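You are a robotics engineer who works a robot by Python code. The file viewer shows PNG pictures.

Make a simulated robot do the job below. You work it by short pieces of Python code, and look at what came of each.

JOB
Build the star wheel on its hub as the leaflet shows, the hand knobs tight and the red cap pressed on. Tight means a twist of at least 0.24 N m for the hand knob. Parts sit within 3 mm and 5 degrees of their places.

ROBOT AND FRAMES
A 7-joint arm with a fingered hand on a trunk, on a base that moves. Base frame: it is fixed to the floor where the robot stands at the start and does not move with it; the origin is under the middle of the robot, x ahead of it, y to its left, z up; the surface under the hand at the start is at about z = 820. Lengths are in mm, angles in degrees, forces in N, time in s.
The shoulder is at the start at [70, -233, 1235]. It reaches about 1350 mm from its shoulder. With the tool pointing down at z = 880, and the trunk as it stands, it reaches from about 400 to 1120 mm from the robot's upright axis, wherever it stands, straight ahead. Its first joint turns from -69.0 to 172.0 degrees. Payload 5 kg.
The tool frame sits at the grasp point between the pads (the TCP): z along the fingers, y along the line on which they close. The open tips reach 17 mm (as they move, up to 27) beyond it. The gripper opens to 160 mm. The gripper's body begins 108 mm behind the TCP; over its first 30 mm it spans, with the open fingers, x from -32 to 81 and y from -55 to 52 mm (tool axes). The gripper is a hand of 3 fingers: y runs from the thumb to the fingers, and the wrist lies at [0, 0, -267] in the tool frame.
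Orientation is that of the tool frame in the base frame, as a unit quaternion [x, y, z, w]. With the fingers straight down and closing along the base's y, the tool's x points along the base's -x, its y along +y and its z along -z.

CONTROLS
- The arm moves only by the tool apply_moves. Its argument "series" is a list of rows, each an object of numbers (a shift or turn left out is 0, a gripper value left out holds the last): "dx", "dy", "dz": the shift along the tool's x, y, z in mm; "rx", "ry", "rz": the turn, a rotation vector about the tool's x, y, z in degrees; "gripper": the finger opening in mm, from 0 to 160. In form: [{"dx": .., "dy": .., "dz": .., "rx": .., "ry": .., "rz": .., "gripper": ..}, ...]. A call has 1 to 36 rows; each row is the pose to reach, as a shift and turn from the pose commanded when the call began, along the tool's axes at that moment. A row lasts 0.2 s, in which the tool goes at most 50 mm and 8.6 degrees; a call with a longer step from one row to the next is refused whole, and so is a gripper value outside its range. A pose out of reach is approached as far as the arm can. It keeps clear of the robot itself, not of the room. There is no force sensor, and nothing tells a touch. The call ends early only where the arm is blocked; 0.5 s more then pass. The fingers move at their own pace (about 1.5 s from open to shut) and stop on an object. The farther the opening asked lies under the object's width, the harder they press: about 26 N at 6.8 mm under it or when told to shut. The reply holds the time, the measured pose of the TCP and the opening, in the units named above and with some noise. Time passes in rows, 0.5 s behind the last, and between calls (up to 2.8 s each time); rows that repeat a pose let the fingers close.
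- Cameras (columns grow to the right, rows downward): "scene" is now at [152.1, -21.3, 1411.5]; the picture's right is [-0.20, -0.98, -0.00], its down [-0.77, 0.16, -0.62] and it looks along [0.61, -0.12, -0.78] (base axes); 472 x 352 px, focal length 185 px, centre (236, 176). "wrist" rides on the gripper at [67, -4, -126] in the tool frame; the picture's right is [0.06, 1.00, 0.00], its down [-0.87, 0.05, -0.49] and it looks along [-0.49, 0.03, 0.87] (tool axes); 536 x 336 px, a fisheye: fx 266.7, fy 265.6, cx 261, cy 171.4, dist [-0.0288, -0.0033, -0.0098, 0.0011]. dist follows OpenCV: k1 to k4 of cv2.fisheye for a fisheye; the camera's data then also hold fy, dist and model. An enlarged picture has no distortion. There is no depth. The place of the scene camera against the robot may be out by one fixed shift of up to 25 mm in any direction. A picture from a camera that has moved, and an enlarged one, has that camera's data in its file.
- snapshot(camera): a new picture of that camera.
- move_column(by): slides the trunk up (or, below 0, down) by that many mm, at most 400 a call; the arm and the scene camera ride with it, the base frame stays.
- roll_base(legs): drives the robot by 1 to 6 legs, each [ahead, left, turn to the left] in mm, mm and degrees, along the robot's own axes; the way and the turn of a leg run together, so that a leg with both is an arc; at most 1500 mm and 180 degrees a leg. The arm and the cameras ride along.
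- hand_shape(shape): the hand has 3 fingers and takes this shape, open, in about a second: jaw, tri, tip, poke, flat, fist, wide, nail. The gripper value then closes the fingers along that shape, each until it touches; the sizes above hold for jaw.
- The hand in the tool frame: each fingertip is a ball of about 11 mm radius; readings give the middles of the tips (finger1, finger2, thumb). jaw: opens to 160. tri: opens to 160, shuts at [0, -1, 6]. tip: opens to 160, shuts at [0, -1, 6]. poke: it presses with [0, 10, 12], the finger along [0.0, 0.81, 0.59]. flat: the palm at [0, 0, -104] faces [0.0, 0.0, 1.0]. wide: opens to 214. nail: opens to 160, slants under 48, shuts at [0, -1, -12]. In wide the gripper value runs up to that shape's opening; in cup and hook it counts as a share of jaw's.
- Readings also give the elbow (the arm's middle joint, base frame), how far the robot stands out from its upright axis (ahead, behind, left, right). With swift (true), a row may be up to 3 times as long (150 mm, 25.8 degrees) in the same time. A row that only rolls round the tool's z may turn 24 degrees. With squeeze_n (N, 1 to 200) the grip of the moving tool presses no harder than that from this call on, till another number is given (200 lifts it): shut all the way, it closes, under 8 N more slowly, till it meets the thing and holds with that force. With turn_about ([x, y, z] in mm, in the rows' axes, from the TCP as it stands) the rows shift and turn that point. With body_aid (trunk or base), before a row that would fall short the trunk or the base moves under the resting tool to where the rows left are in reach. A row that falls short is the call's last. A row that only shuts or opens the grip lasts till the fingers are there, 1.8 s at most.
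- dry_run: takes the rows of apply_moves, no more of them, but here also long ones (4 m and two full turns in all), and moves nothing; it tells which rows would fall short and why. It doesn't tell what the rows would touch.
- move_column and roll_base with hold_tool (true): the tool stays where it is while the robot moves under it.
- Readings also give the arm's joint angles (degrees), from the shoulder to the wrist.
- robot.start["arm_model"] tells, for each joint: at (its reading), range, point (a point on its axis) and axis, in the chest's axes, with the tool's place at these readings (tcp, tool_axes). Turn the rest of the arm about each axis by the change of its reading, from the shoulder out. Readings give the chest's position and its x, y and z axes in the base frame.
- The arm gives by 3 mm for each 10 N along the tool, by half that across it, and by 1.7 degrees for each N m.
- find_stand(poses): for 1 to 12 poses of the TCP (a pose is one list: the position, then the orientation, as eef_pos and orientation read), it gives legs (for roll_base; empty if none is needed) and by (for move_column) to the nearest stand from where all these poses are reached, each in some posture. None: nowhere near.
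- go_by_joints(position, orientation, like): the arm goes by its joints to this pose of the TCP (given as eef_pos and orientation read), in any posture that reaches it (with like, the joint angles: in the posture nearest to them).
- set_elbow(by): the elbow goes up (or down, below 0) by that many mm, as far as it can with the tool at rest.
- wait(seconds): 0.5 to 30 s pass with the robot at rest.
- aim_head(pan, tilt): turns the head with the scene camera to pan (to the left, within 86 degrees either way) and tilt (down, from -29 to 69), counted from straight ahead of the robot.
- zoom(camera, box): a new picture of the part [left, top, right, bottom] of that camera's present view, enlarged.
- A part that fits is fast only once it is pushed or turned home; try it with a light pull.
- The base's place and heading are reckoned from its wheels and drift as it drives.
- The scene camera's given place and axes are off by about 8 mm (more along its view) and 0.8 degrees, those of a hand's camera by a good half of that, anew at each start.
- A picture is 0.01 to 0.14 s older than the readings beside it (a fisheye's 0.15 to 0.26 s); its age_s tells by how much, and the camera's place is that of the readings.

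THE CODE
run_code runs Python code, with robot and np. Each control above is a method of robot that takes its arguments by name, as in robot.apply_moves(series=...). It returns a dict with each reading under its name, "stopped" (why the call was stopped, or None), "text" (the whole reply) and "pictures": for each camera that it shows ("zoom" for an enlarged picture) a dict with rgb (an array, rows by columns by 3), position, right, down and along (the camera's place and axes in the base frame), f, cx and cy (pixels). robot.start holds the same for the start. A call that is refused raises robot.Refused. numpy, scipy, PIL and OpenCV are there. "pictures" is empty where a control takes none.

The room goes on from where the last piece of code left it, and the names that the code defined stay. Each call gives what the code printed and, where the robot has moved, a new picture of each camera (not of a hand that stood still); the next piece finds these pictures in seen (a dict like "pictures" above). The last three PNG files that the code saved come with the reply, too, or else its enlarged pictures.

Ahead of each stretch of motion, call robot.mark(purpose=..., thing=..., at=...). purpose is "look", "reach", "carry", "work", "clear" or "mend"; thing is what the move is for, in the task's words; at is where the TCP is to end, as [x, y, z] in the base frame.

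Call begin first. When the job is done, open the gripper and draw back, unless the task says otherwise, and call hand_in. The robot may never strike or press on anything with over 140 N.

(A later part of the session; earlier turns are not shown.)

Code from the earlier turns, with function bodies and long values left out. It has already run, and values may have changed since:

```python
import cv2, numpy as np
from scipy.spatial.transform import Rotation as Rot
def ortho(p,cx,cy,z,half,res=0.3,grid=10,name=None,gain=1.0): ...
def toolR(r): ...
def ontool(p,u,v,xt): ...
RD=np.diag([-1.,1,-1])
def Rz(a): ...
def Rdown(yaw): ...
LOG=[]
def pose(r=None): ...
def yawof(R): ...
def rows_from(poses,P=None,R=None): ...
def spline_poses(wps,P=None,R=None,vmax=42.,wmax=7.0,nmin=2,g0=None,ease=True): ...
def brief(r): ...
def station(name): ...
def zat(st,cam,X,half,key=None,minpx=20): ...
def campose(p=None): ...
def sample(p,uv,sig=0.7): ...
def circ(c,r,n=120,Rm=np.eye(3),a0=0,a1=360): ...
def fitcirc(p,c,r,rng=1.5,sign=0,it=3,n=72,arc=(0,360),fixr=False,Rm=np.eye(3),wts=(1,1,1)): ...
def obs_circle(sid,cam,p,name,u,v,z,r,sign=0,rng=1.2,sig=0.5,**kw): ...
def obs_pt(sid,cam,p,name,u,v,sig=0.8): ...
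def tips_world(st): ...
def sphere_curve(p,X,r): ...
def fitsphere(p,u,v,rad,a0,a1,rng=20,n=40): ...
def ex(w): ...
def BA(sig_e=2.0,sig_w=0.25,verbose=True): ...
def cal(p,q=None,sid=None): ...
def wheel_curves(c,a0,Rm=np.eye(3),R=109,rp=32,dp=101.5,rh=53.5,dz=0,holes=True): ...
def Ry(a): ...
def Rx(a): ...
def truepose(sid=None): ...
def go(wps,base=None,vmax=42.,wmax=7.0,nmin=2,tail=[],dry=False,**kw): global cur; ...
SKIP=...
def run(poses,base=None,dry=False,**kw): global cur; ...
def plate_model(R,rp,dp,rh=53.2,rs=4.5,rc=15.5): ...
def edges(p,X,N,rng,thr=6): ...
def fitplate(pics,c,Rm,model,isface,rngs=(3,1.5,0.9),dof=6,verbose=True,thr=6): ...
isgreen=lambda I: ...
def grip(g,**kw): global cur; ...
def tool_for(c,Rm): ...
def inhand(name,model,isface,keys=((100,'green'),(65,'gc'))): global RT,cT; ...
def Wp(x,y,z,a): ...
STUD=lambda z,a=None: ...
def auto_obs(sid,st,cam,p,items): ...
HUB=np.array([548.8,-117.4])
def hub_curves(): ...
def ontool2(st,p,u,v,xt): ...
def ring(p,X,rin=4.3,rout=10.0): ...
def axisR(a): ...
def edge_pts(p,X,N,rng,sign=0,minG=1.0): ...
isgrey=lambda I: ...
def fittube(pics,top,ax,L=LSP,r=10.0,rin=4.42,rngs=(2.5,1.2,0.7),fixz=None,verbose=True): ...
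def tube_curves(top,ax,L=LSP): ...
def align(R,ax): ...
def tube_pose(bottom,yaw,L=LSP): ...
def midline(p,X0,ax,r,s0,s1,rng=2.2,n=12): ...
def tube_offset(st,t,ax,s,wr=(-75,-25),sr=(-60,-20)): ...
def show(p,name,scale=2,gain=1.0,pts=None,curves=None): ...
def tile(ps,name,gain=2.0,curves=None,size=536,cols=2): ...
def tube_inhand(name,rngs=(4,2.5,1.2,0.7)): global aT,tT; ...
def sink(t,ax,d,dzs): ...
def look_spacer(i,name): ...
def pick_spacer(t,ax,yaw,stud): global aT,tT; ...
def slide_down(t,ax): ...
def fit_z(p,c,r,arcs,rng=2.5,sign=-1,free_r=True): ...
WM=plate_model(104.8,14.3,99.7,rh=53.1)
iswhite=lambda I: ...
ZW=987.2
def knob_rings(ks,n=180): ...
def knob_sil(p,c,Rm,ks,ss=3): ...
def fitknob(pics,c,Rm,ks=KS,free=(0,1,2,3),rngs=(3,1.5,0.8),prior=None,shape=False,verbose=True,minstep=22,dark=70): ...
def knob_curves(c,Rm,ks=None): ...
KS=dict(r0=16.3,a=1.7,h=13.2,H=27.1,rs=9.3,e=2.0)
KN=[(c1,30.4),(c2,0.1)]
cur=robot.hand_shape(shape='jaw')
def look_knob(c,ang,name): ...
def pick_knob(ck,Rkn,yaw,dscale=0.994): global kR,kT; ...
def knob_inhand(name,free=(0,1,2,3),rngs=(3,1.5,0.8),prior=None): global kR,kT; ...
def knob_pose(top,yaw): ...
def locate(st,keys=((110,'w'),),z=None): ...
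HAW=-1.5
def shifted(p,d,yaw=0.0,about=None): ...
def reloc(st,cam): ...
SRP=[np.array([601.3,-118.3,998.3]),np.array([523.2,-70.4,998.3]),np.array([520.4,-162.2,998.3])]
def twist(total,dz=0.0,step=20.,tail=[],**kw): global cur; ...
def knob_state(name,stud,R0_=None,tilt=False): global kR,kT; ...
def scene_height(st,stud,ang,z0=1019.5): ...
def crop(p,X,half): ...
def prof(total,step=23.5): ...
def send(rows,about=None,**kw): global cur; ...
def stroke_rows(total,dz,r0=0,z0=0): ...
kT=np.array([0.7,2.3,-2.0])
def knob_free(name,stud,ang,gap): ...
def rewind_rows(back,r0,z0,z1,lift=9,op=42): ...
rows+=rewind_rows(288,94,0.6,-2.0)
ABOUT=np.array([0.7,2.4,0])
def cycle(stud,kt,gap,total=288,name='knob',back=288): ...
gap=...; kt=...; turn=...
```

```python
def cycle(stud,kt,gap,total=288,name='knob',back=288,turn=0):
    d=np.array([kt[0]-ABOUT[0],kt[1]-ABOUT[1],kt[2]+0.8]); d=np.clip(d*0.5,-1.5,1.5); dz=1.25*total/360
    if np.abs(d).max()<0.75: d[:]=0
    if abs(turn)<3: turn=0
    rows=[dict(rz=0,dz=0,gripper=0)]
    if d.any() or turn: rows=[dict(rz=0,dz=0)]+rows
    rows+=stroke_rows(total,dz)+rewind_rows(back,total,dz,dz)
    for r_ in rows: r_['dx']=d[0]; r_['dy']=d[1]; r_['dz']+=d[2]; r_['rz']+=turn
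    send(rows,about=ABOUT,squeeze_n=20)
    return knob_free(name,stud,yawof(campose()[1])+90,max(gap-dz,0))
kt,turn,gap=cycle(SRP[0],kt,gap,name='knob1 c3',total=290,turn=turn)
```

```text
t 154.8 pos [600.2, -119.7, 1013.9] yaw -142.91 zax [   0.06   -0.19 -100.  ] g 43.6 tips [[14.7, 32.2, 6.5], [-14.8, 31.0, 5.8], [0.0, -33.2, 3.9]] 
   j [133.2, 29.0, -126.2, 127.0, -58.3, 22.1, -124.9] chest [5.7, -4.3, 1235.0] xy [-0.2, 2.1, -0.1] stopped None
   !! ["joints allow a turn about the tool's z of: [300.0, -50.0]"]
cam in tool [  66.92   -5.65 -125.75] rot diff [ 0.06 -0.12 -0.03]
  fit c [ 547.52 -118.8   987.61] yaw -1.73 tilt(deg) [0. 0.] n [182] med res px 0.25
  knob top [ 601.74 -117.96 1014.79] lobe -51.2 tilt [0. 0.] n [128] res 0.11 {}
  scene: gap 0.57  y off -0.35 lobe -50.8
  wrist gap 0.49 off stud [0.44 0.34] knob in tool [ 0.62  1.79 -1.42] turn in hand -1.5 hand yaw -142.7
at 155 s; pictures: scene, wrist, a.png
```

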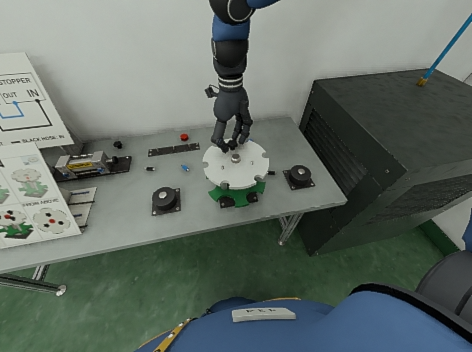

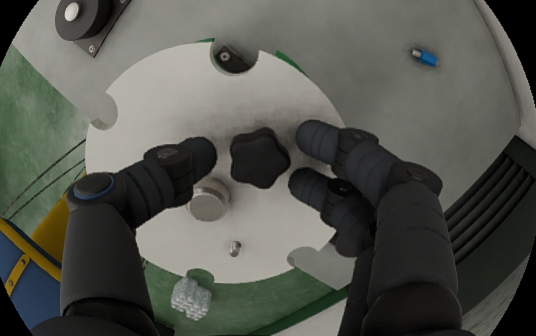

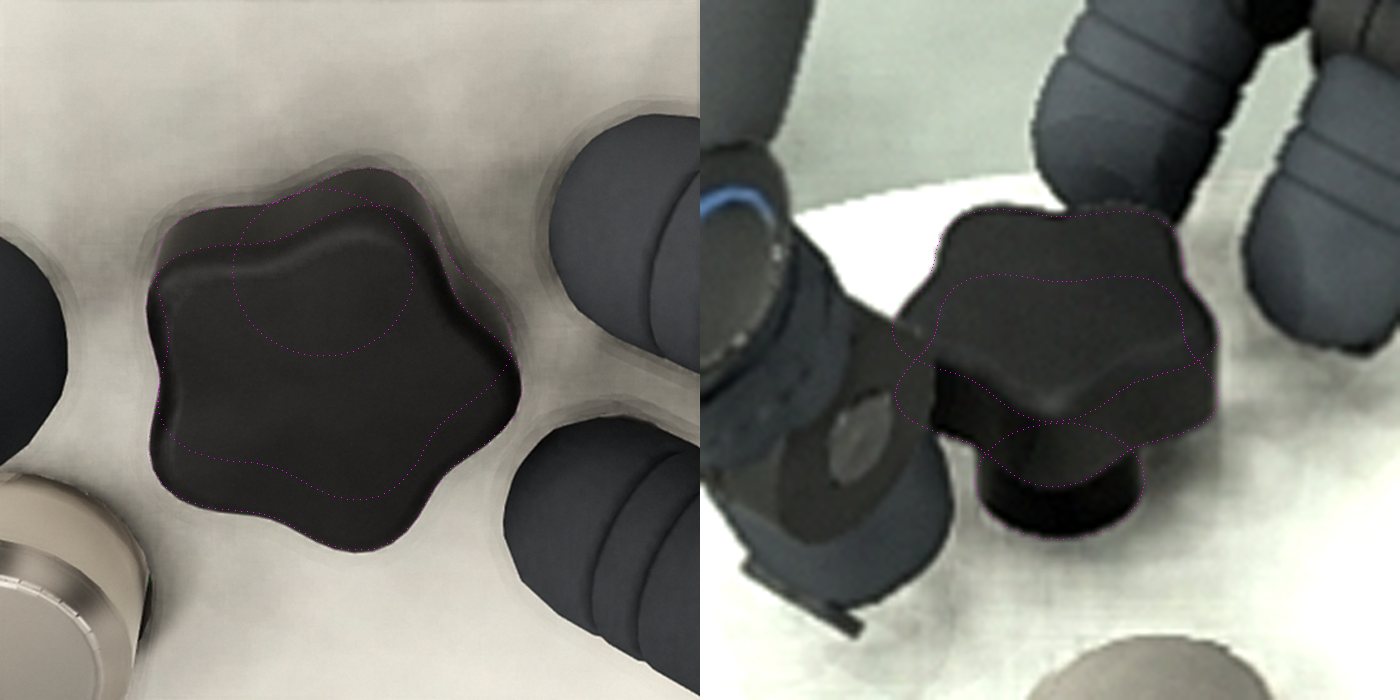

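```python
def held_turn(prev=0.0,pic=False):
    w=robot.snapshot(camera='wrist')['pictures']['wrist']; st=dict(wrist=w,Z={}); P,R=campose(w); c=P+R@np.array([0.7,2.3,-1.3])
    a=cal(zat(st,'wrist',c-[0,0,6],30,'k')); best=None
    for t0 in (prev,prev-14,prev-28,prev-42,prev+14):
        c1,Rm,_=fitknob([a],c,R@Rz(t0)@RD.T@Rz(90),KS,rngs=(3,1.5,0.8),verbose=False)
        q,N,j=knob_sil(a,c1,Rm,KS); sc=np.clip(sample(a,q+2.5*N).mean(1)-sample(a,q-2.5*N).mean(1),0,40).mean()
        if best is None or sc>best[0]+0.3: best=(sc,c1,Rm)
    _,c1,Rm=best; turn=(Rot.from_matrix(R.T@Rm@(RD.T@Rz(90)).T).as_rotvec(degrees=True)[2]-prev+50)%72-50+prev
    print('  held: in tool',R.T@(c1-P),'turn in hand %.1f'%turn,'score %.1f'%best[0],'hand yaw %.2f'%yawof(R))
    show(a,'a.png',scale=1.5,gain=1.6,curves=knob_curves(c1,Rm))
    return turn
send([dict(rz=0,dz=0,gripper=0)]+stroke_rows(60,0.2),about=ABOUT,squeeze_n=20)
t_prev=held_turn(turn); t_first=t_prev; done=60
while done<270 and t_prev-turn>-5:
    send(stroke_rows(42,0.15),about=ABOUT); done+=42
    t_prev=held_turn(t_prev); print('done',done)
```

```text
t 157.2 pos [602.2, -118.1, 1013.6] yaw -202.96 zax [   0.   -0. -100.] g 26.0 tips [[15.4, 22.3, 6.7], [-14.9, 22.5, 5.0], [-0.2, -23.3, 3.3]] 
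   j [130.8, 30.1, -123.3, 126.7, -61.2, 21.4, -65.3] chest [4.6, -1.9, 1235.3] xy [-0.2, 2.1, -0.1] stopped None
   !! ["joints allow a turn about the tool's z of: [240.0, -110.0]"]
  held: in tool [ 1.01  1.99 -1.69] turn in hand -4.1 score 19.8 hand yaw -202.97
t 158.2 pos [605.0, -119.3, 1012.9] yaw -244.58 zax [  -0.45    0.04 -100.  ] g 26.0 tips [[15.4, 22.3, 6.7], [-14.9, 22.5, 5.0], [-0.2, -23.3, 3.3]] 
   j [128.6, 31.3, -120.6, 126.2, -64.0, 21.2, -24.5] chest [4.5, -5.1, 1234.8] xy [-0.2, 2.1, -0.1] stopped None
   !! ["joints allow a turn about the tool's z of: [190.0, -150.0]"]
  held: in tool [ 1.11  2.5  -1.57] turn in hand -5.9 score 19.1 hand yaw -244.61
done 102
t 159.2 pos [603.9, -120.3, 1013.0] yaw 73.90 zax [  -0.4    0.2 -100. ] g 26.0 tips [[15.4, 22.3, 6.7], [-14.9, 22.5, 5.0], [-0.2, -23.3, 3.3]] 
   j [127.4, 32.1, -118.8, 126.1, -65.9, 20.9, 16.6] chest [4.9, -4.4, 1235.7] xy [-0.2, 2.1, -0.1] stopped None
   !! ["joints allow a turn about the tool's z of: [150.0, -190.0]"]
  held: in tool [ 1.04  2.63 -1.65] turn in hand -10.0 score 18.0 hand yaw 73.81
done 144
at 159 s; pictures: scene, wrist, a.png
```

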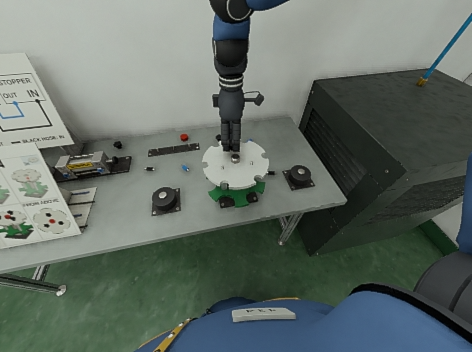

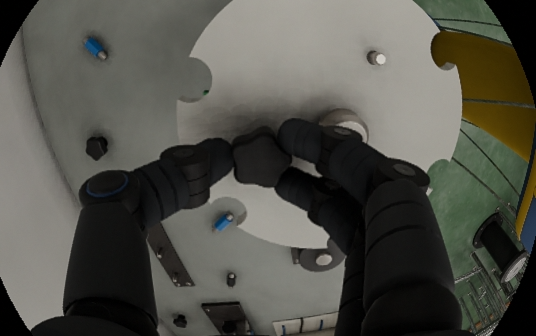

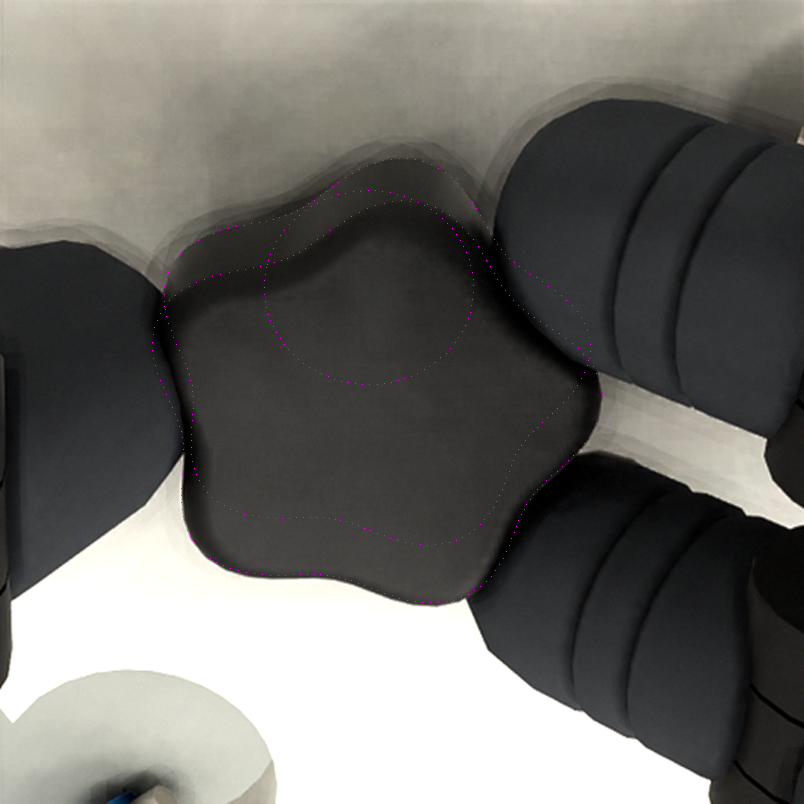

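```python
for i in range(3):
    y0=yawof(campose()[1])
    send([dict(rz=10,dz=0),dict(rz=20,dz=0),dict(rz=26,dz=0),dict(rz=26,dz=0)],about=ABOUT); done+=26
    t_old=t_prev; t_prev=held_turn(t_prev); print('done',done,'slip',t_old-t_prev,'cmd yaw',(-142.93-done)%360)
    if t_old-t_prev>15: break
```

```text
t 160.2 pos [603.5, -122.0, 1013.0] yaw 47.90 zax [  -0.45    0.02 -100.  ] g 26.0 tips [[14.8, 20.4, 6.3], [-14.9, 22.5, 5.0], [-0.2, -23.3, 3.3]] 
   j [126.4, 32.6, -117.5, 126.1, -67.2, 20.7, 42.5] chest [5.0, -4.5, 1235.4] xy [-0.2, 2.1, -0.1] stopped None
   !! ["joints allow a turn about the tool's z of: [130.0, -220.0]"]
  held: in tool [ 5.69  2.9  -9.35] turn in hand -12.9 score 15.0 hand yaw 47.72
done 170 slip 2.8694087725106243 cmd yaw 47.06999999999999
t 161.2 pos [600.9, -122.8, 1011.8] yaw 21.68 zax [  -0.75   -0.35 -100.  ] g 25.9 tips [[15.6, 20.2, 5.2], [-15.2, 23.2, 6.2], [-0.2, -23.3, 3.3]] 
   j [125.6, 33.0, -116.3, 126.1, -68.5, 20.8, 68.4] chest [3.1, -3.8, 1234.6] xy [-0.3, 2.1, -0.1] stopped None
   !! ["joints allow a turn about the tool's z of: [100.0, -240.0]"]
  held: in tool [ 0.02  2.7  -1.71] turn in hand -18.0 score 17.1 hand yaw 21.63
done 196 slip 5.1423432261633195 cmd yaw 21.069999999999993
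t 162.2 pos [597.5, -123.0, 1012.7] yaw -4.13 zax [ -1.02  -0.56 -99.99] g 25.8 tips [[14.9, 15.8, 4.6], [-14.5, 24.7, 5.5], [-0.2, -23.3, 3.3]] 
   j [125.1, 33.2, -115.6, 126.4, -69.1, 20.7, 94.4] chest [1.0, -4.5, 1233.0] xy [-0.3, 2.1, -0.1] stopped None
   !! ["joints allow a turn about the tool's z of: [70.0, -270.0]"]
  held: in tool [-3.41  2.53 -1.82] turn in hand -44.2 score 20.4 hand yaw -4.12
done 222 slip 26.141469077038266 cmd yaw 355.07
at 162 s; pictures: scene, wrist, a.png
```

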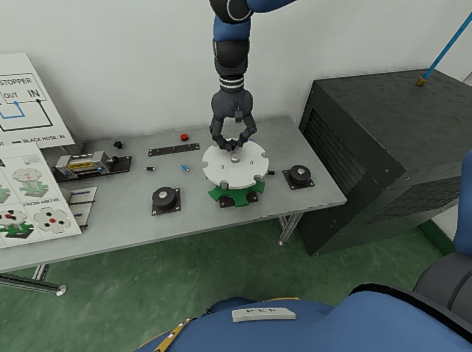

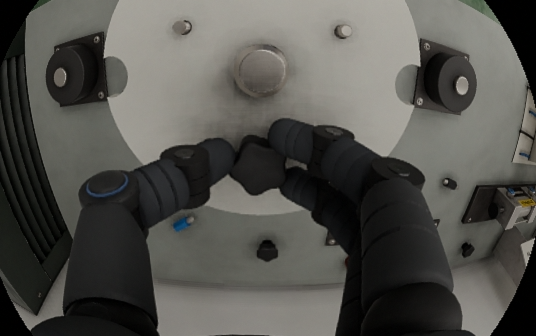

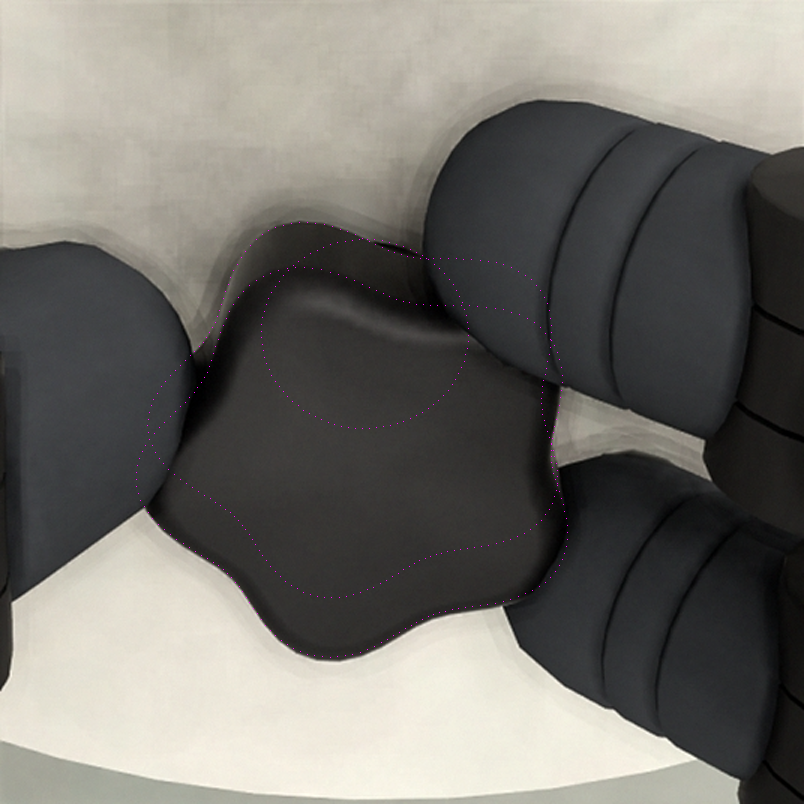

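```python
def handyaw(name):
    st=station(name); P,R=campose(st['wrist']); dw,yw=reloc(st,'wrist'); o=np.array([*HUB,ZW])
    print('  true hand: pos',Rz(yw)@(P+dw-o)+o,'yaw %.2f'%(yawof(R)+yw),'j7',cur['joint angles'][6]); return yawof(R)+yw
ya=handyaw('k1 loaded')
send([dict(rz=0,dz=0,gripper=40)],about=ABOUT)
yb=handyaw('k1 unloaded'); print('spring-back',ya-yb,'-> Nm',(ya-yb)/1.7)
kt,turn,gap=knob_free('knob1 tight',SRP[0],yawof(campose()[1])+90+44,0)
```

```text
cam in tool [  67.75   -3.   -125.83] rot diff [ 0.03 -0.09 -0.01]
  fit c [ 548.44 -117.79  986.41] yaw -2.06 tilt(deg) [0. 0.] n [230] med res px 0.19
  true hand: pos [ 597.41 -121.15 1013.42] yaw -3.56 j7 94.4
t 163.6 pos [603.4, -122.1, 1012.5] yaw -5.16 zax [  -0.42   -0.38 -100.  ] g 39.5 tips [[14.6, 30.6, 6.8], [-15.4, 30.7, 6.2], [-0.5, -31.7, 4.6]] 
   j [125.2, 33.2, -115.5, 126.2, -69.2, 20.4, 95.2] chest [6.9, -3.3, 1233.6] xy [-0.1, 2.1, -0.1] stopped None
   !! ["joints allow a turn about the tool's z of: [70.0, -270.0]"]
cam in tool [  66.74   -2.9  -126.74] rot diff [ 0.01 -0.2  -0.06]
  fit c [ 549.36 -116.72  986.9 ] yaw -1.84 tilt(deg) [0. 0.] n [225] med res px 0.18
  true hand: pos [ 603.67 -121.36 1013.77] yaw -4.76 j7 95.2
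spring-back 1.199242402041711 -> Nm 0.7054367070833594
cam in tool [  66.74   -2.9  -126.74] rot diff [ 0.01 -0.2  -0.06]
  fit c [ 549.35 -116.71  986.89] yaw -1.84 tilt(deg) [0. 0.] n [228] med res px 0.19
  knob top [ 600.84 -118.85 1015.26] lobe 131.3 tilt [0. 0.] n [139] res 0.11 {}
  scene: gap 0.23  y off -0.48 lobe 131.5
  wrist gap 0.96 off stud [-0.46 -0.55] knob in tool [ 3.04  2.27 -1.49] turn in hand 25.9 hand yaw -4.8
at 164 s; pictures: scene, wrist, a.png
```

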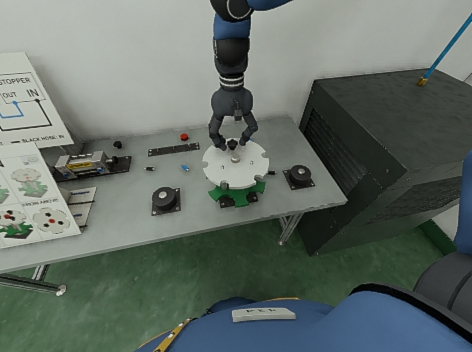

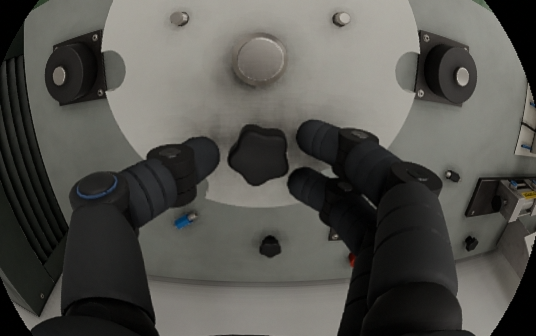

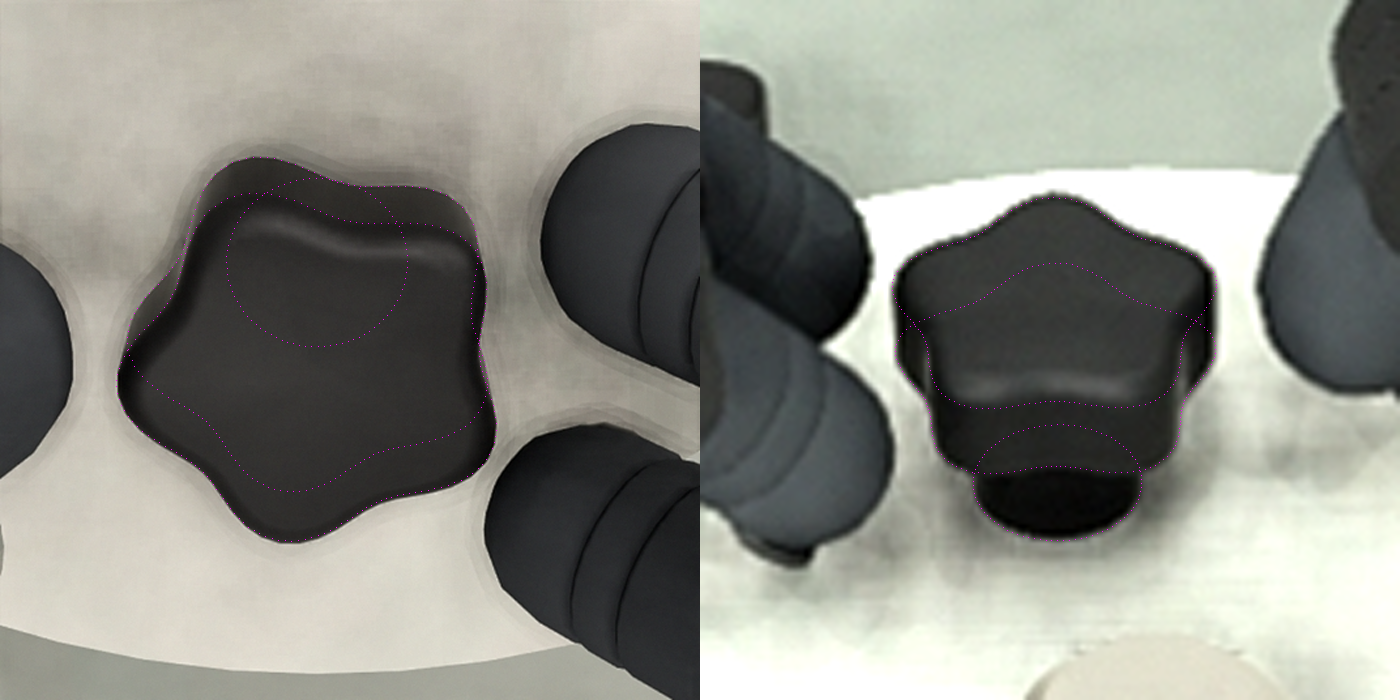

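```python
P,R=campose()
robot.mark(purpose='reach',thing='second hand knob',at=[844,-110,849])
c2k=KN[1][0]; Rk=Rdown(54.1); Pk=np.r_[c2k[:2],849]-1.8*Rk[:,1]
go([(P+[0,0,24],R,46),((680,-117,1052),Rdown(12),52),((800,-112,1000),Rdown(38),52),(Pk+[0,0,70],Rk,52),(Pk+[0,0,32],Rk,52)],vmax=38,wmax=7.5,tail=[(Pk+[0,0,32],Rk,52)])
ck,Rkn=look_knob(c2k,0.1,'over knob2')
```

```text
t 166.4 pos [842.7, -112.2, 879.9] yaw 54.10 zax [  -0.72    0.08 -100.  ] g 51.1 tips [[14.8, 36.6, 6.8], [-15.7, 36.4, 6.2], [0.5, -38.2, 4.4]] 
   j [112.3, 20.8, -126.6, 91.0, -61.5, 20.3, 14.5] chest [6.5, -2.9, 1235.2] xy [-0.2, 2.1, -0.1] stopped None
   !! ["joints allow a turn about the tool's z of: [160.0, -190.0]"]
   campose [ 843.01 -112.18  878.28] yaw 54.13 err to goal [-1.6  -1.57 -2.72] [-0.05  0.27  0.03]
cam in tool [  66.79   -3.91 -124.39] rot diff [ 0.17  0.   -0.03]
  knob top [ 841.95 -110.89  845.07] lobe 0.0 tilt [0. 0.] n [101] res 0.18 {}
at 166 s; pictures: scene, wrist, a.png
```

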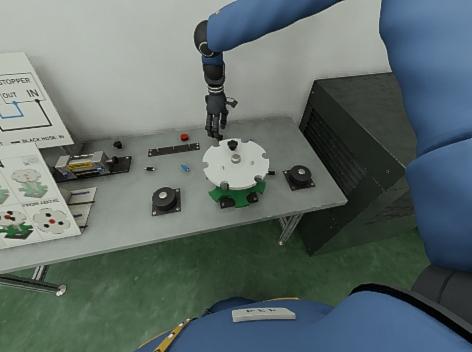

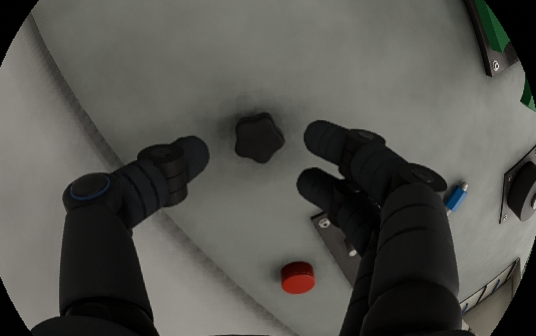

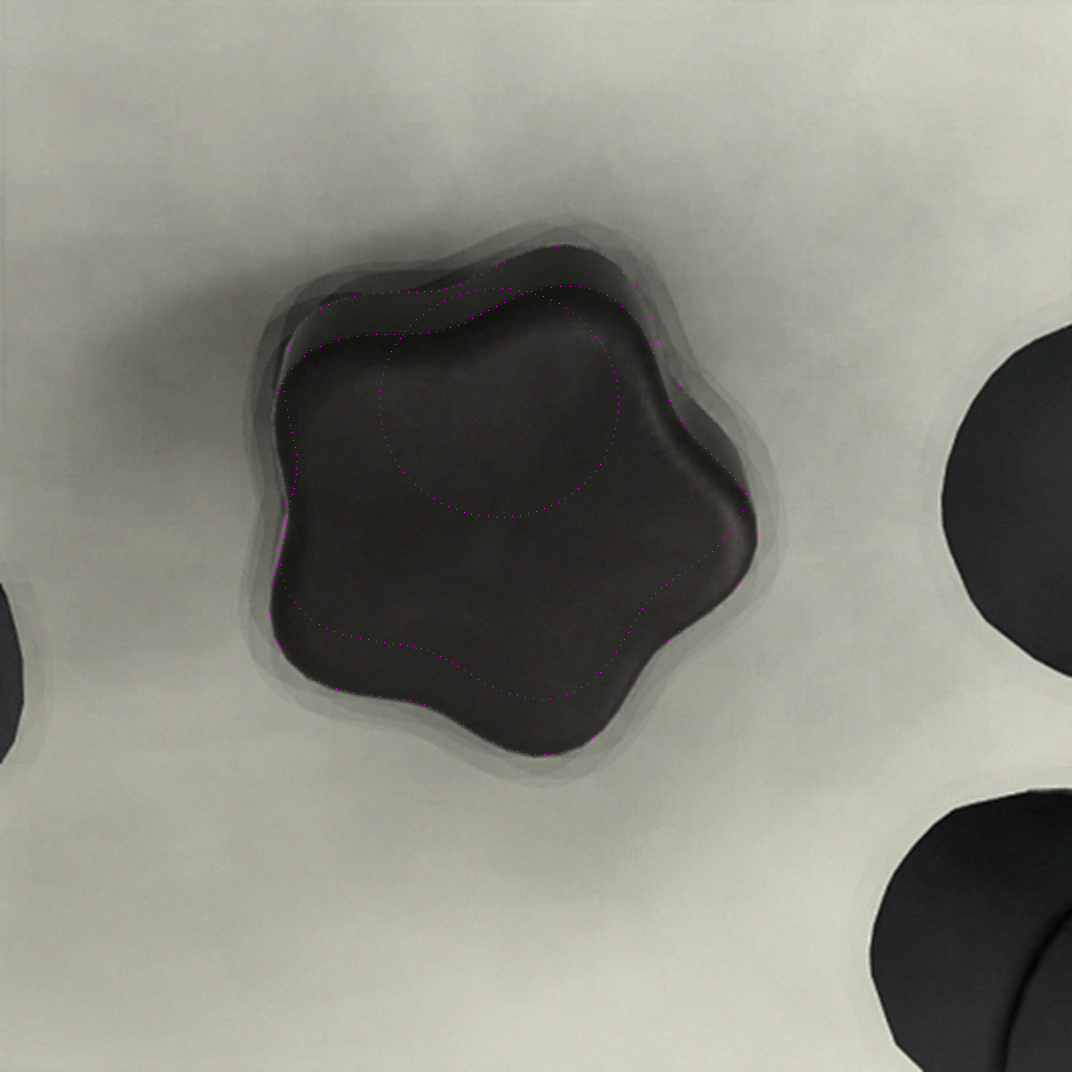

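```python
pick_knob(ck,Rkn,54.1,dscale=0.988)
sR,ck,Rkn,a,b=knob_inhand('knob2 gripped')
assert abs(kT[2])<3.5 and 22<cur['gripper_width']<29
kT=np.array([0.6,2.5,kT[2]-1.6]); s=SRP[2]
robot.mark(purpose='carry',thing='second hand knob',at=[round(s[0]),round(s[1]),1018])
last=knob_pose([s[0],s[1],1030.0],160)
go([knob_pose(ck+[0,0,30],58),knob_pose([825,-115,965],80),knob_pose([740,-135,1058],112),knob_pose([600,-158,1066],145),knob_pose([s[0]+3,s[1],1050],160),last],vmax=38,wmax=7.5,tail=[last])
sT,ck,Rkn=knob_state('knob2 over stud',s,tilt=True)
```

```text
t 169.4 pos [843.3, -110.7, 847.2] yaw 54.26 zax [   0.44    0.9  -100.  ] g 25.3 tips [[15.7, 22.6, 5.9], [-14.8, 24.3, 5.7], [0.2, -21.9, 3.7]] 
   j [109.9, 21.0, -126.7, 91.0, -60.0, 17.7, 14.7] chest [6.4, -2.8, 1235.1] xy [-0.2, 2.1, -0.1] stopped None
   !! ["joints allow a turn about the tool's z of: [160.0, -190.0]"]
   campose [ 843.6  -110.24  847.79] yaw 54.07 err to goal [1.11 2.04 1.57] [ 0.48 -0.33  0.06]
cam in tool [  66.5    -3.57 -126.57] rot diff [ 0.08 -0.02  0.19]
  knob top [ 840.65 -108.26  849.  ] lobe 145.4 tilt [-0.33 -0.48] n [61] res 0.18 {}
  in tool [ 0.12  3.55 -1.21] turn in hand [ 0.    0.   -1.29]
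t 173.5 pos [520.5, -159.9, 1028.1] yaw -199.81 zax [  -0.3    -0.56 -100.  ] g 23.5 tips [[15.7, 22.6, 5.9], [-14.8, 24.3, 5.7], [-0.2, -21.1, 4.4]] 
   j [136.8, 35.6, -124.1, 137.7, -60.9, 22.1, -63.7] chest [3.9, -4.7, 1233.9] xy [-0.2, 2.1, -0.1] stopped None
   !! ["joints allow a turn about the tool's z of: [230.0, -110.0]"]
   campose [ 519.21 -159.25 1027.71] yaw -199.87 err to goal [-1.48  0.4   0.51] [-0.34  0.28  0.13]
cam in tool [  65.78   -4.25 -125.49] rot diff [-0.06 -0.09  0.06]
  fit c [ 547.73 -117.71  985.63] yaw -1.88 tilt(deg) [0. 0.] n [222] med res px 0.23
  fit c [ 549.08 -117.33  987.2 ] yaw -1.85 tilt(deg) [0. 0.] n [250] med res px 0.18
  knob top [ 519.35 -162.94 1029.78] lobe -108.8 tilt [ 2.18 -0.87] n [91, 85] res 0.33 {}
  age 0.182 TCP (plate frame) [ 520.56 -159.13 1029.28] knob in tool [ 0.29  3.93 -1.45] turn in hand -1.0 GAP to plate: wrist 16.46 both 15.48 off stud [-1.05 -0.74]
at 173 s; pictures: scene, wrist, a.png
```

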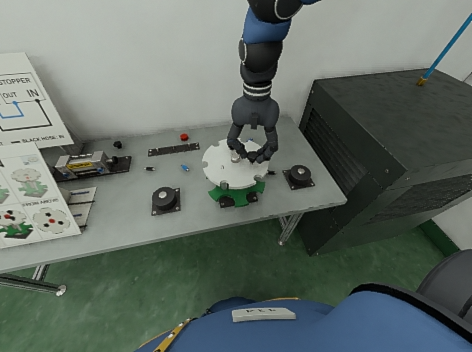

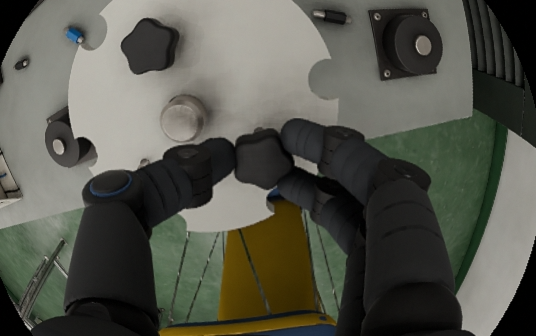

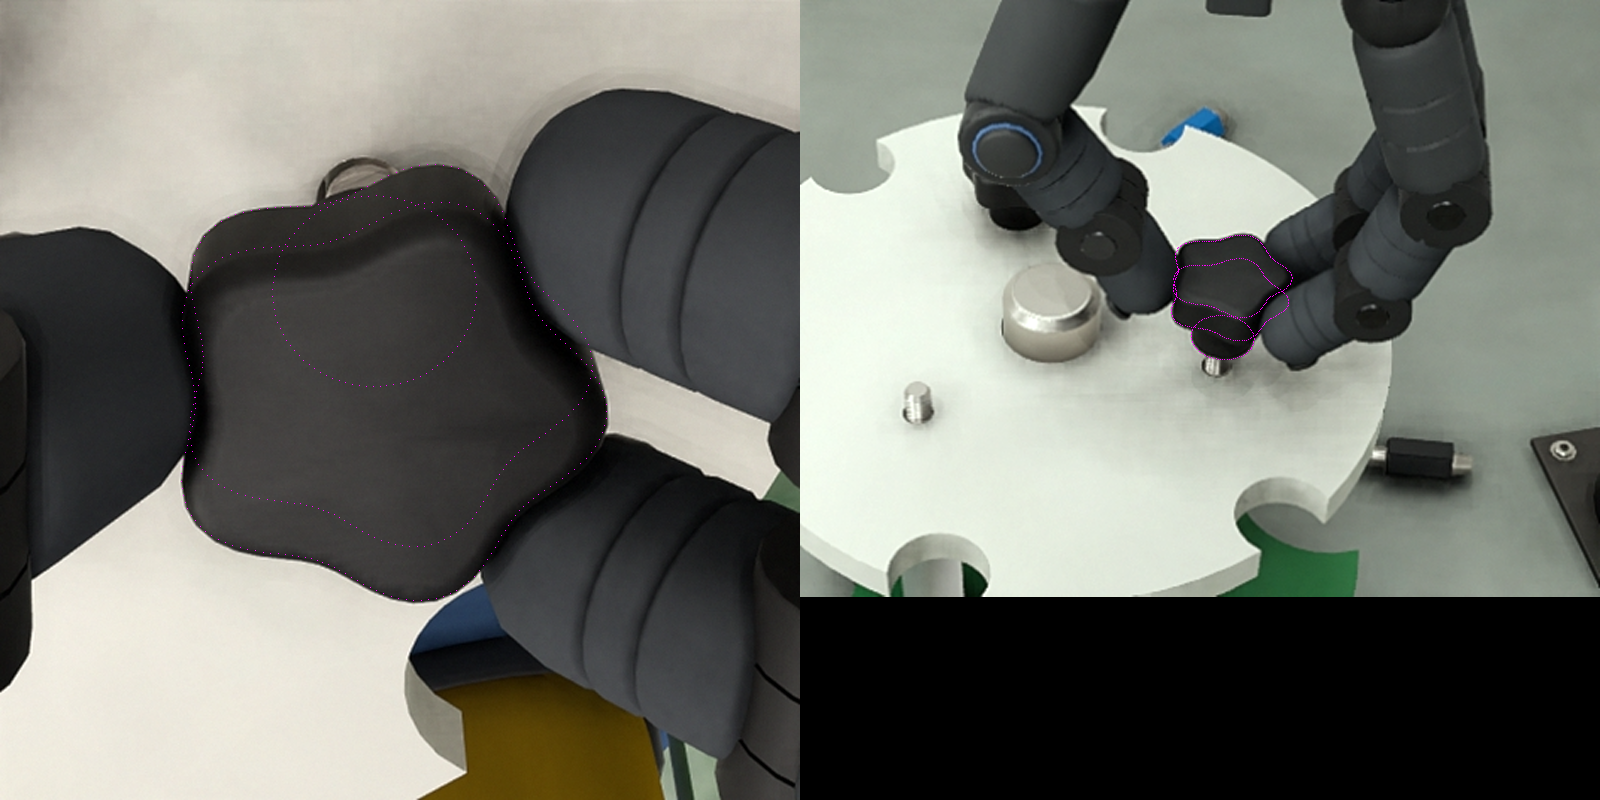

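```python
def knob_vs_stud(st,ck,Rkn,s):
    out=[]
    for cam,dof in (('wrist',4),('scene',3)):
        p=cal(st['Z'][(cam,'plate' )]); c,Rm,_=fitplate([p],[*HUB,ZW],Rz(HAW),WM,iswhite,dof=dof,verbose=False)
        out.append(shifted(cal(st['Z'][(cam,'k')]),np.array([*HUB,ZW])-c,HAW-np.degrees(np.arctan2(Rm[1,0],Rm[0,0]))))
    a,b=out
    print('scene stud',midline(b,s,[0,0,1.],4,-10.5,-7.5,rng=1.6))
    cv=knob_curves(ck,Rkn)+[circ([*s[:2],ZW],4,60)]
    tile([crop(a,np.r_[s[:2],ZW+6],110),crop(b,s+[0,0,5],50)],'a.png',gain=1.3,curves=[cv]*2,size=750)
    print('bottom - stud',ck-KS['H']*Rkn[:,2]-s,'top - stud',ck-s)
knob_vs_stud(sT,ck,Rkn,s)
```

```text
scene stud (array([ 0.35,  0.94, -0.  ]), np.float64(-0.8235081395450377), np.float64(3.97934220054476))
bottom - stud [-2.08 -0.33  4.41] top - stud [-1.05 -0.74 31.48]
at 173 s; pictures: a.png
```

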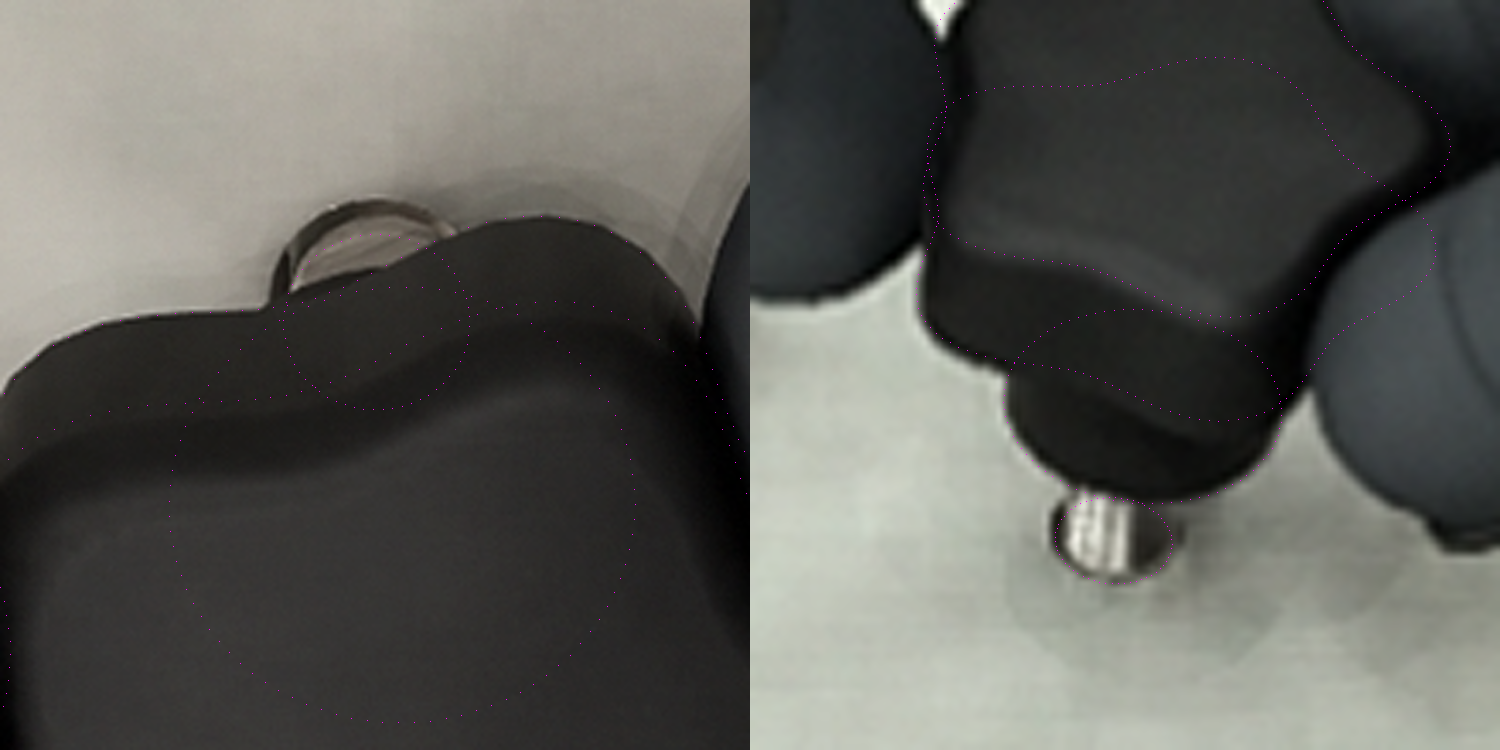

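```python
P,R=campose(); d=np.array([1.7,0.35,0])
run([(P+d-[0,0,z],R,None) for z in (0.5,2.5,5,7.5,10,12,13,13)],(P,R))
SRP[2]=SRP[2]+[0.4,-0.3,0]; s=SRP[2]
sT,ck,Rkn=knob_state('knob2 set',s,tilt=True); scene_height(sT,s,-109,1019.6);
```

```text
t 175.1 pos [523.5, -160.0, 1018.1] yaw -199.92 zax [ -0.57  -0.92 -99.99] g 23.3 tips [[15.7, 22.6, 5.9], [-14.8, 24.3, 5.7], [-0.2, -21.1, 4.4]] 
   j [135.7, 35.3, -124.4, 137.5, -60.9, 20.9, -63.8] chest [4.0, -4.7, 1234.0] xy [-0.2, 2.1, -0.1] stopped None
   !! ["joints allow a turn about the tool's z of: [230.0, -110.0]"]
   campose [ 522.53 -159.18 1018.5 ] yaw -199.95 err to goal [ 1.62 -0.28  3.79] [-0.19  0.05 -0.08]
cam in tool [  65.81   -4.43 -126.4 ] rot diff [-0.01 -0.    0.02]
  fit c [ 548.59 -118.12  986.94] yaw -1.93 tilt(deg) [0. 0.] n [210] med res px 0.28
  fit c [ 549.05 -117.35  987.2 ] yaw -1.85 tilt(deg) [0. 0.] n [238] med res px 0.16
  knob top [ 522.1  -162.58 1019.6 ] lobe -108.5 tilt [3.33 0.01] n [93, 67] res 0.31 {}
  age 0.195 TCP (plate frame) [ 523.04 -158.65 1018.76] knob in tool [ 0.46  4.12 -1.77] turn in hand -0.7 GAP to plate: wrist 6.27 both 5.30 off stud [ 1.3  -0.08]
  scene: gap 5.36  y off -0.25 lobe -110.1
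at 175 s; pictures: scene, wrist, a.png
```

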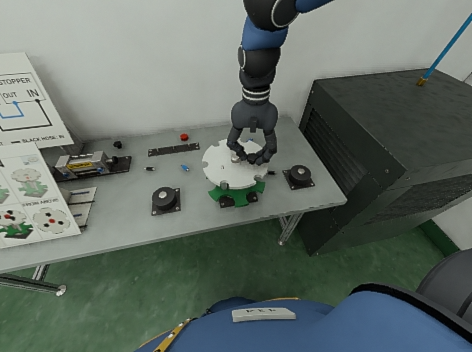

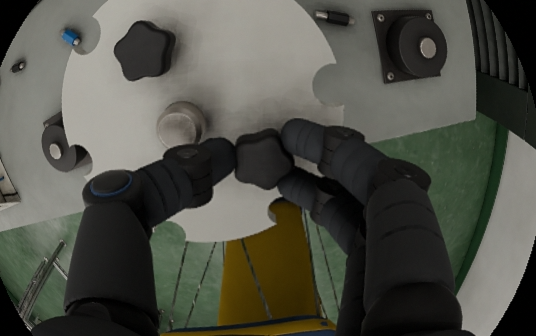

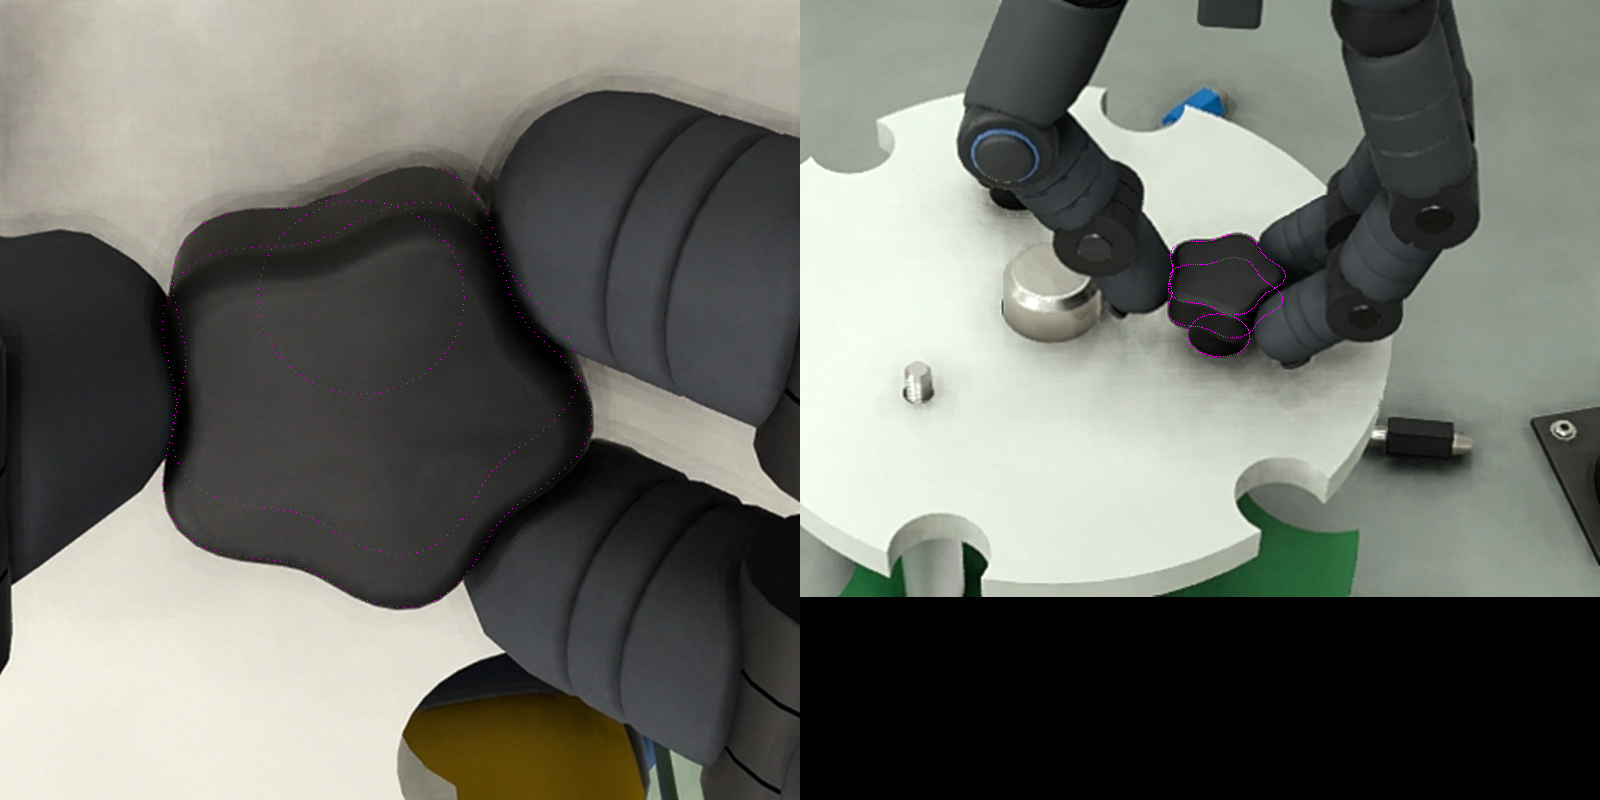

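```python
robot.mark(purpose='work',thing='second hand knob',at=[521,-162,1013])
def first_stroke(total,shift,z1,stud):
    P,R=campose(); d=R.T@np.r_[shift,0]
    rows=stroke_rows(total,0.3)+rewind_rows(288,total+1.5,0.3,z1)
    for i,r_ in enumerate(rows): f=min(1,(i+1)/3); r_['dx']=d[0]*f; r_['dy']=d[1]*f
    send(rows,about=kT,squeeze_n=20)
    return knob_free('free',stud,yawof(campose()[1])+90,4.6)
kt,turn,gap=first_stroke(228,[-0.8,0],-2.4,s)
```

```text
t 181.2 pos [517.2, -159.7, 1017.9] yaw -141.10 zax [  -0.5    -0.39 -100.  ] g 41.8 tips [[14.8, 32.1, 6.0], [-15.3, 31.6, 5.9], [0.4, -32.8, 4.9]] 
   j [136.4, 35.4, -125.2, 138.2, -59.9, 20.7, -122.2] chest [3.7, -3.8, 1233.7] xy [-0.2, 2.1, -0.1] stopped None
   !! ["joints allow a turn about the tool's z of: [290.0, -50.0]"]
cam in tool [  67.29   -3.67 -126.33] rot diff [0.13 0.01 0.05]
  fit c [ 548.67 -116.74  985.37] yaw -1.57 tilt(deg) [0. 0.] n [210] med res px 0.27
  knob top [ 521.82 -162.47 1019.88] lobe -49.1 tilt [0. 0.] n [136] res 0.12 {}
  scene: gap 4.56  y off -0.25 lobe -49.0
  wrist gap 5.58 off stud [1.02 0.03] knob in tool [1.84 4.4  0.15] turn in hand -2.0 hand yaw -141.1
at 181 s; pictures: scene, wrist, a.png
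```

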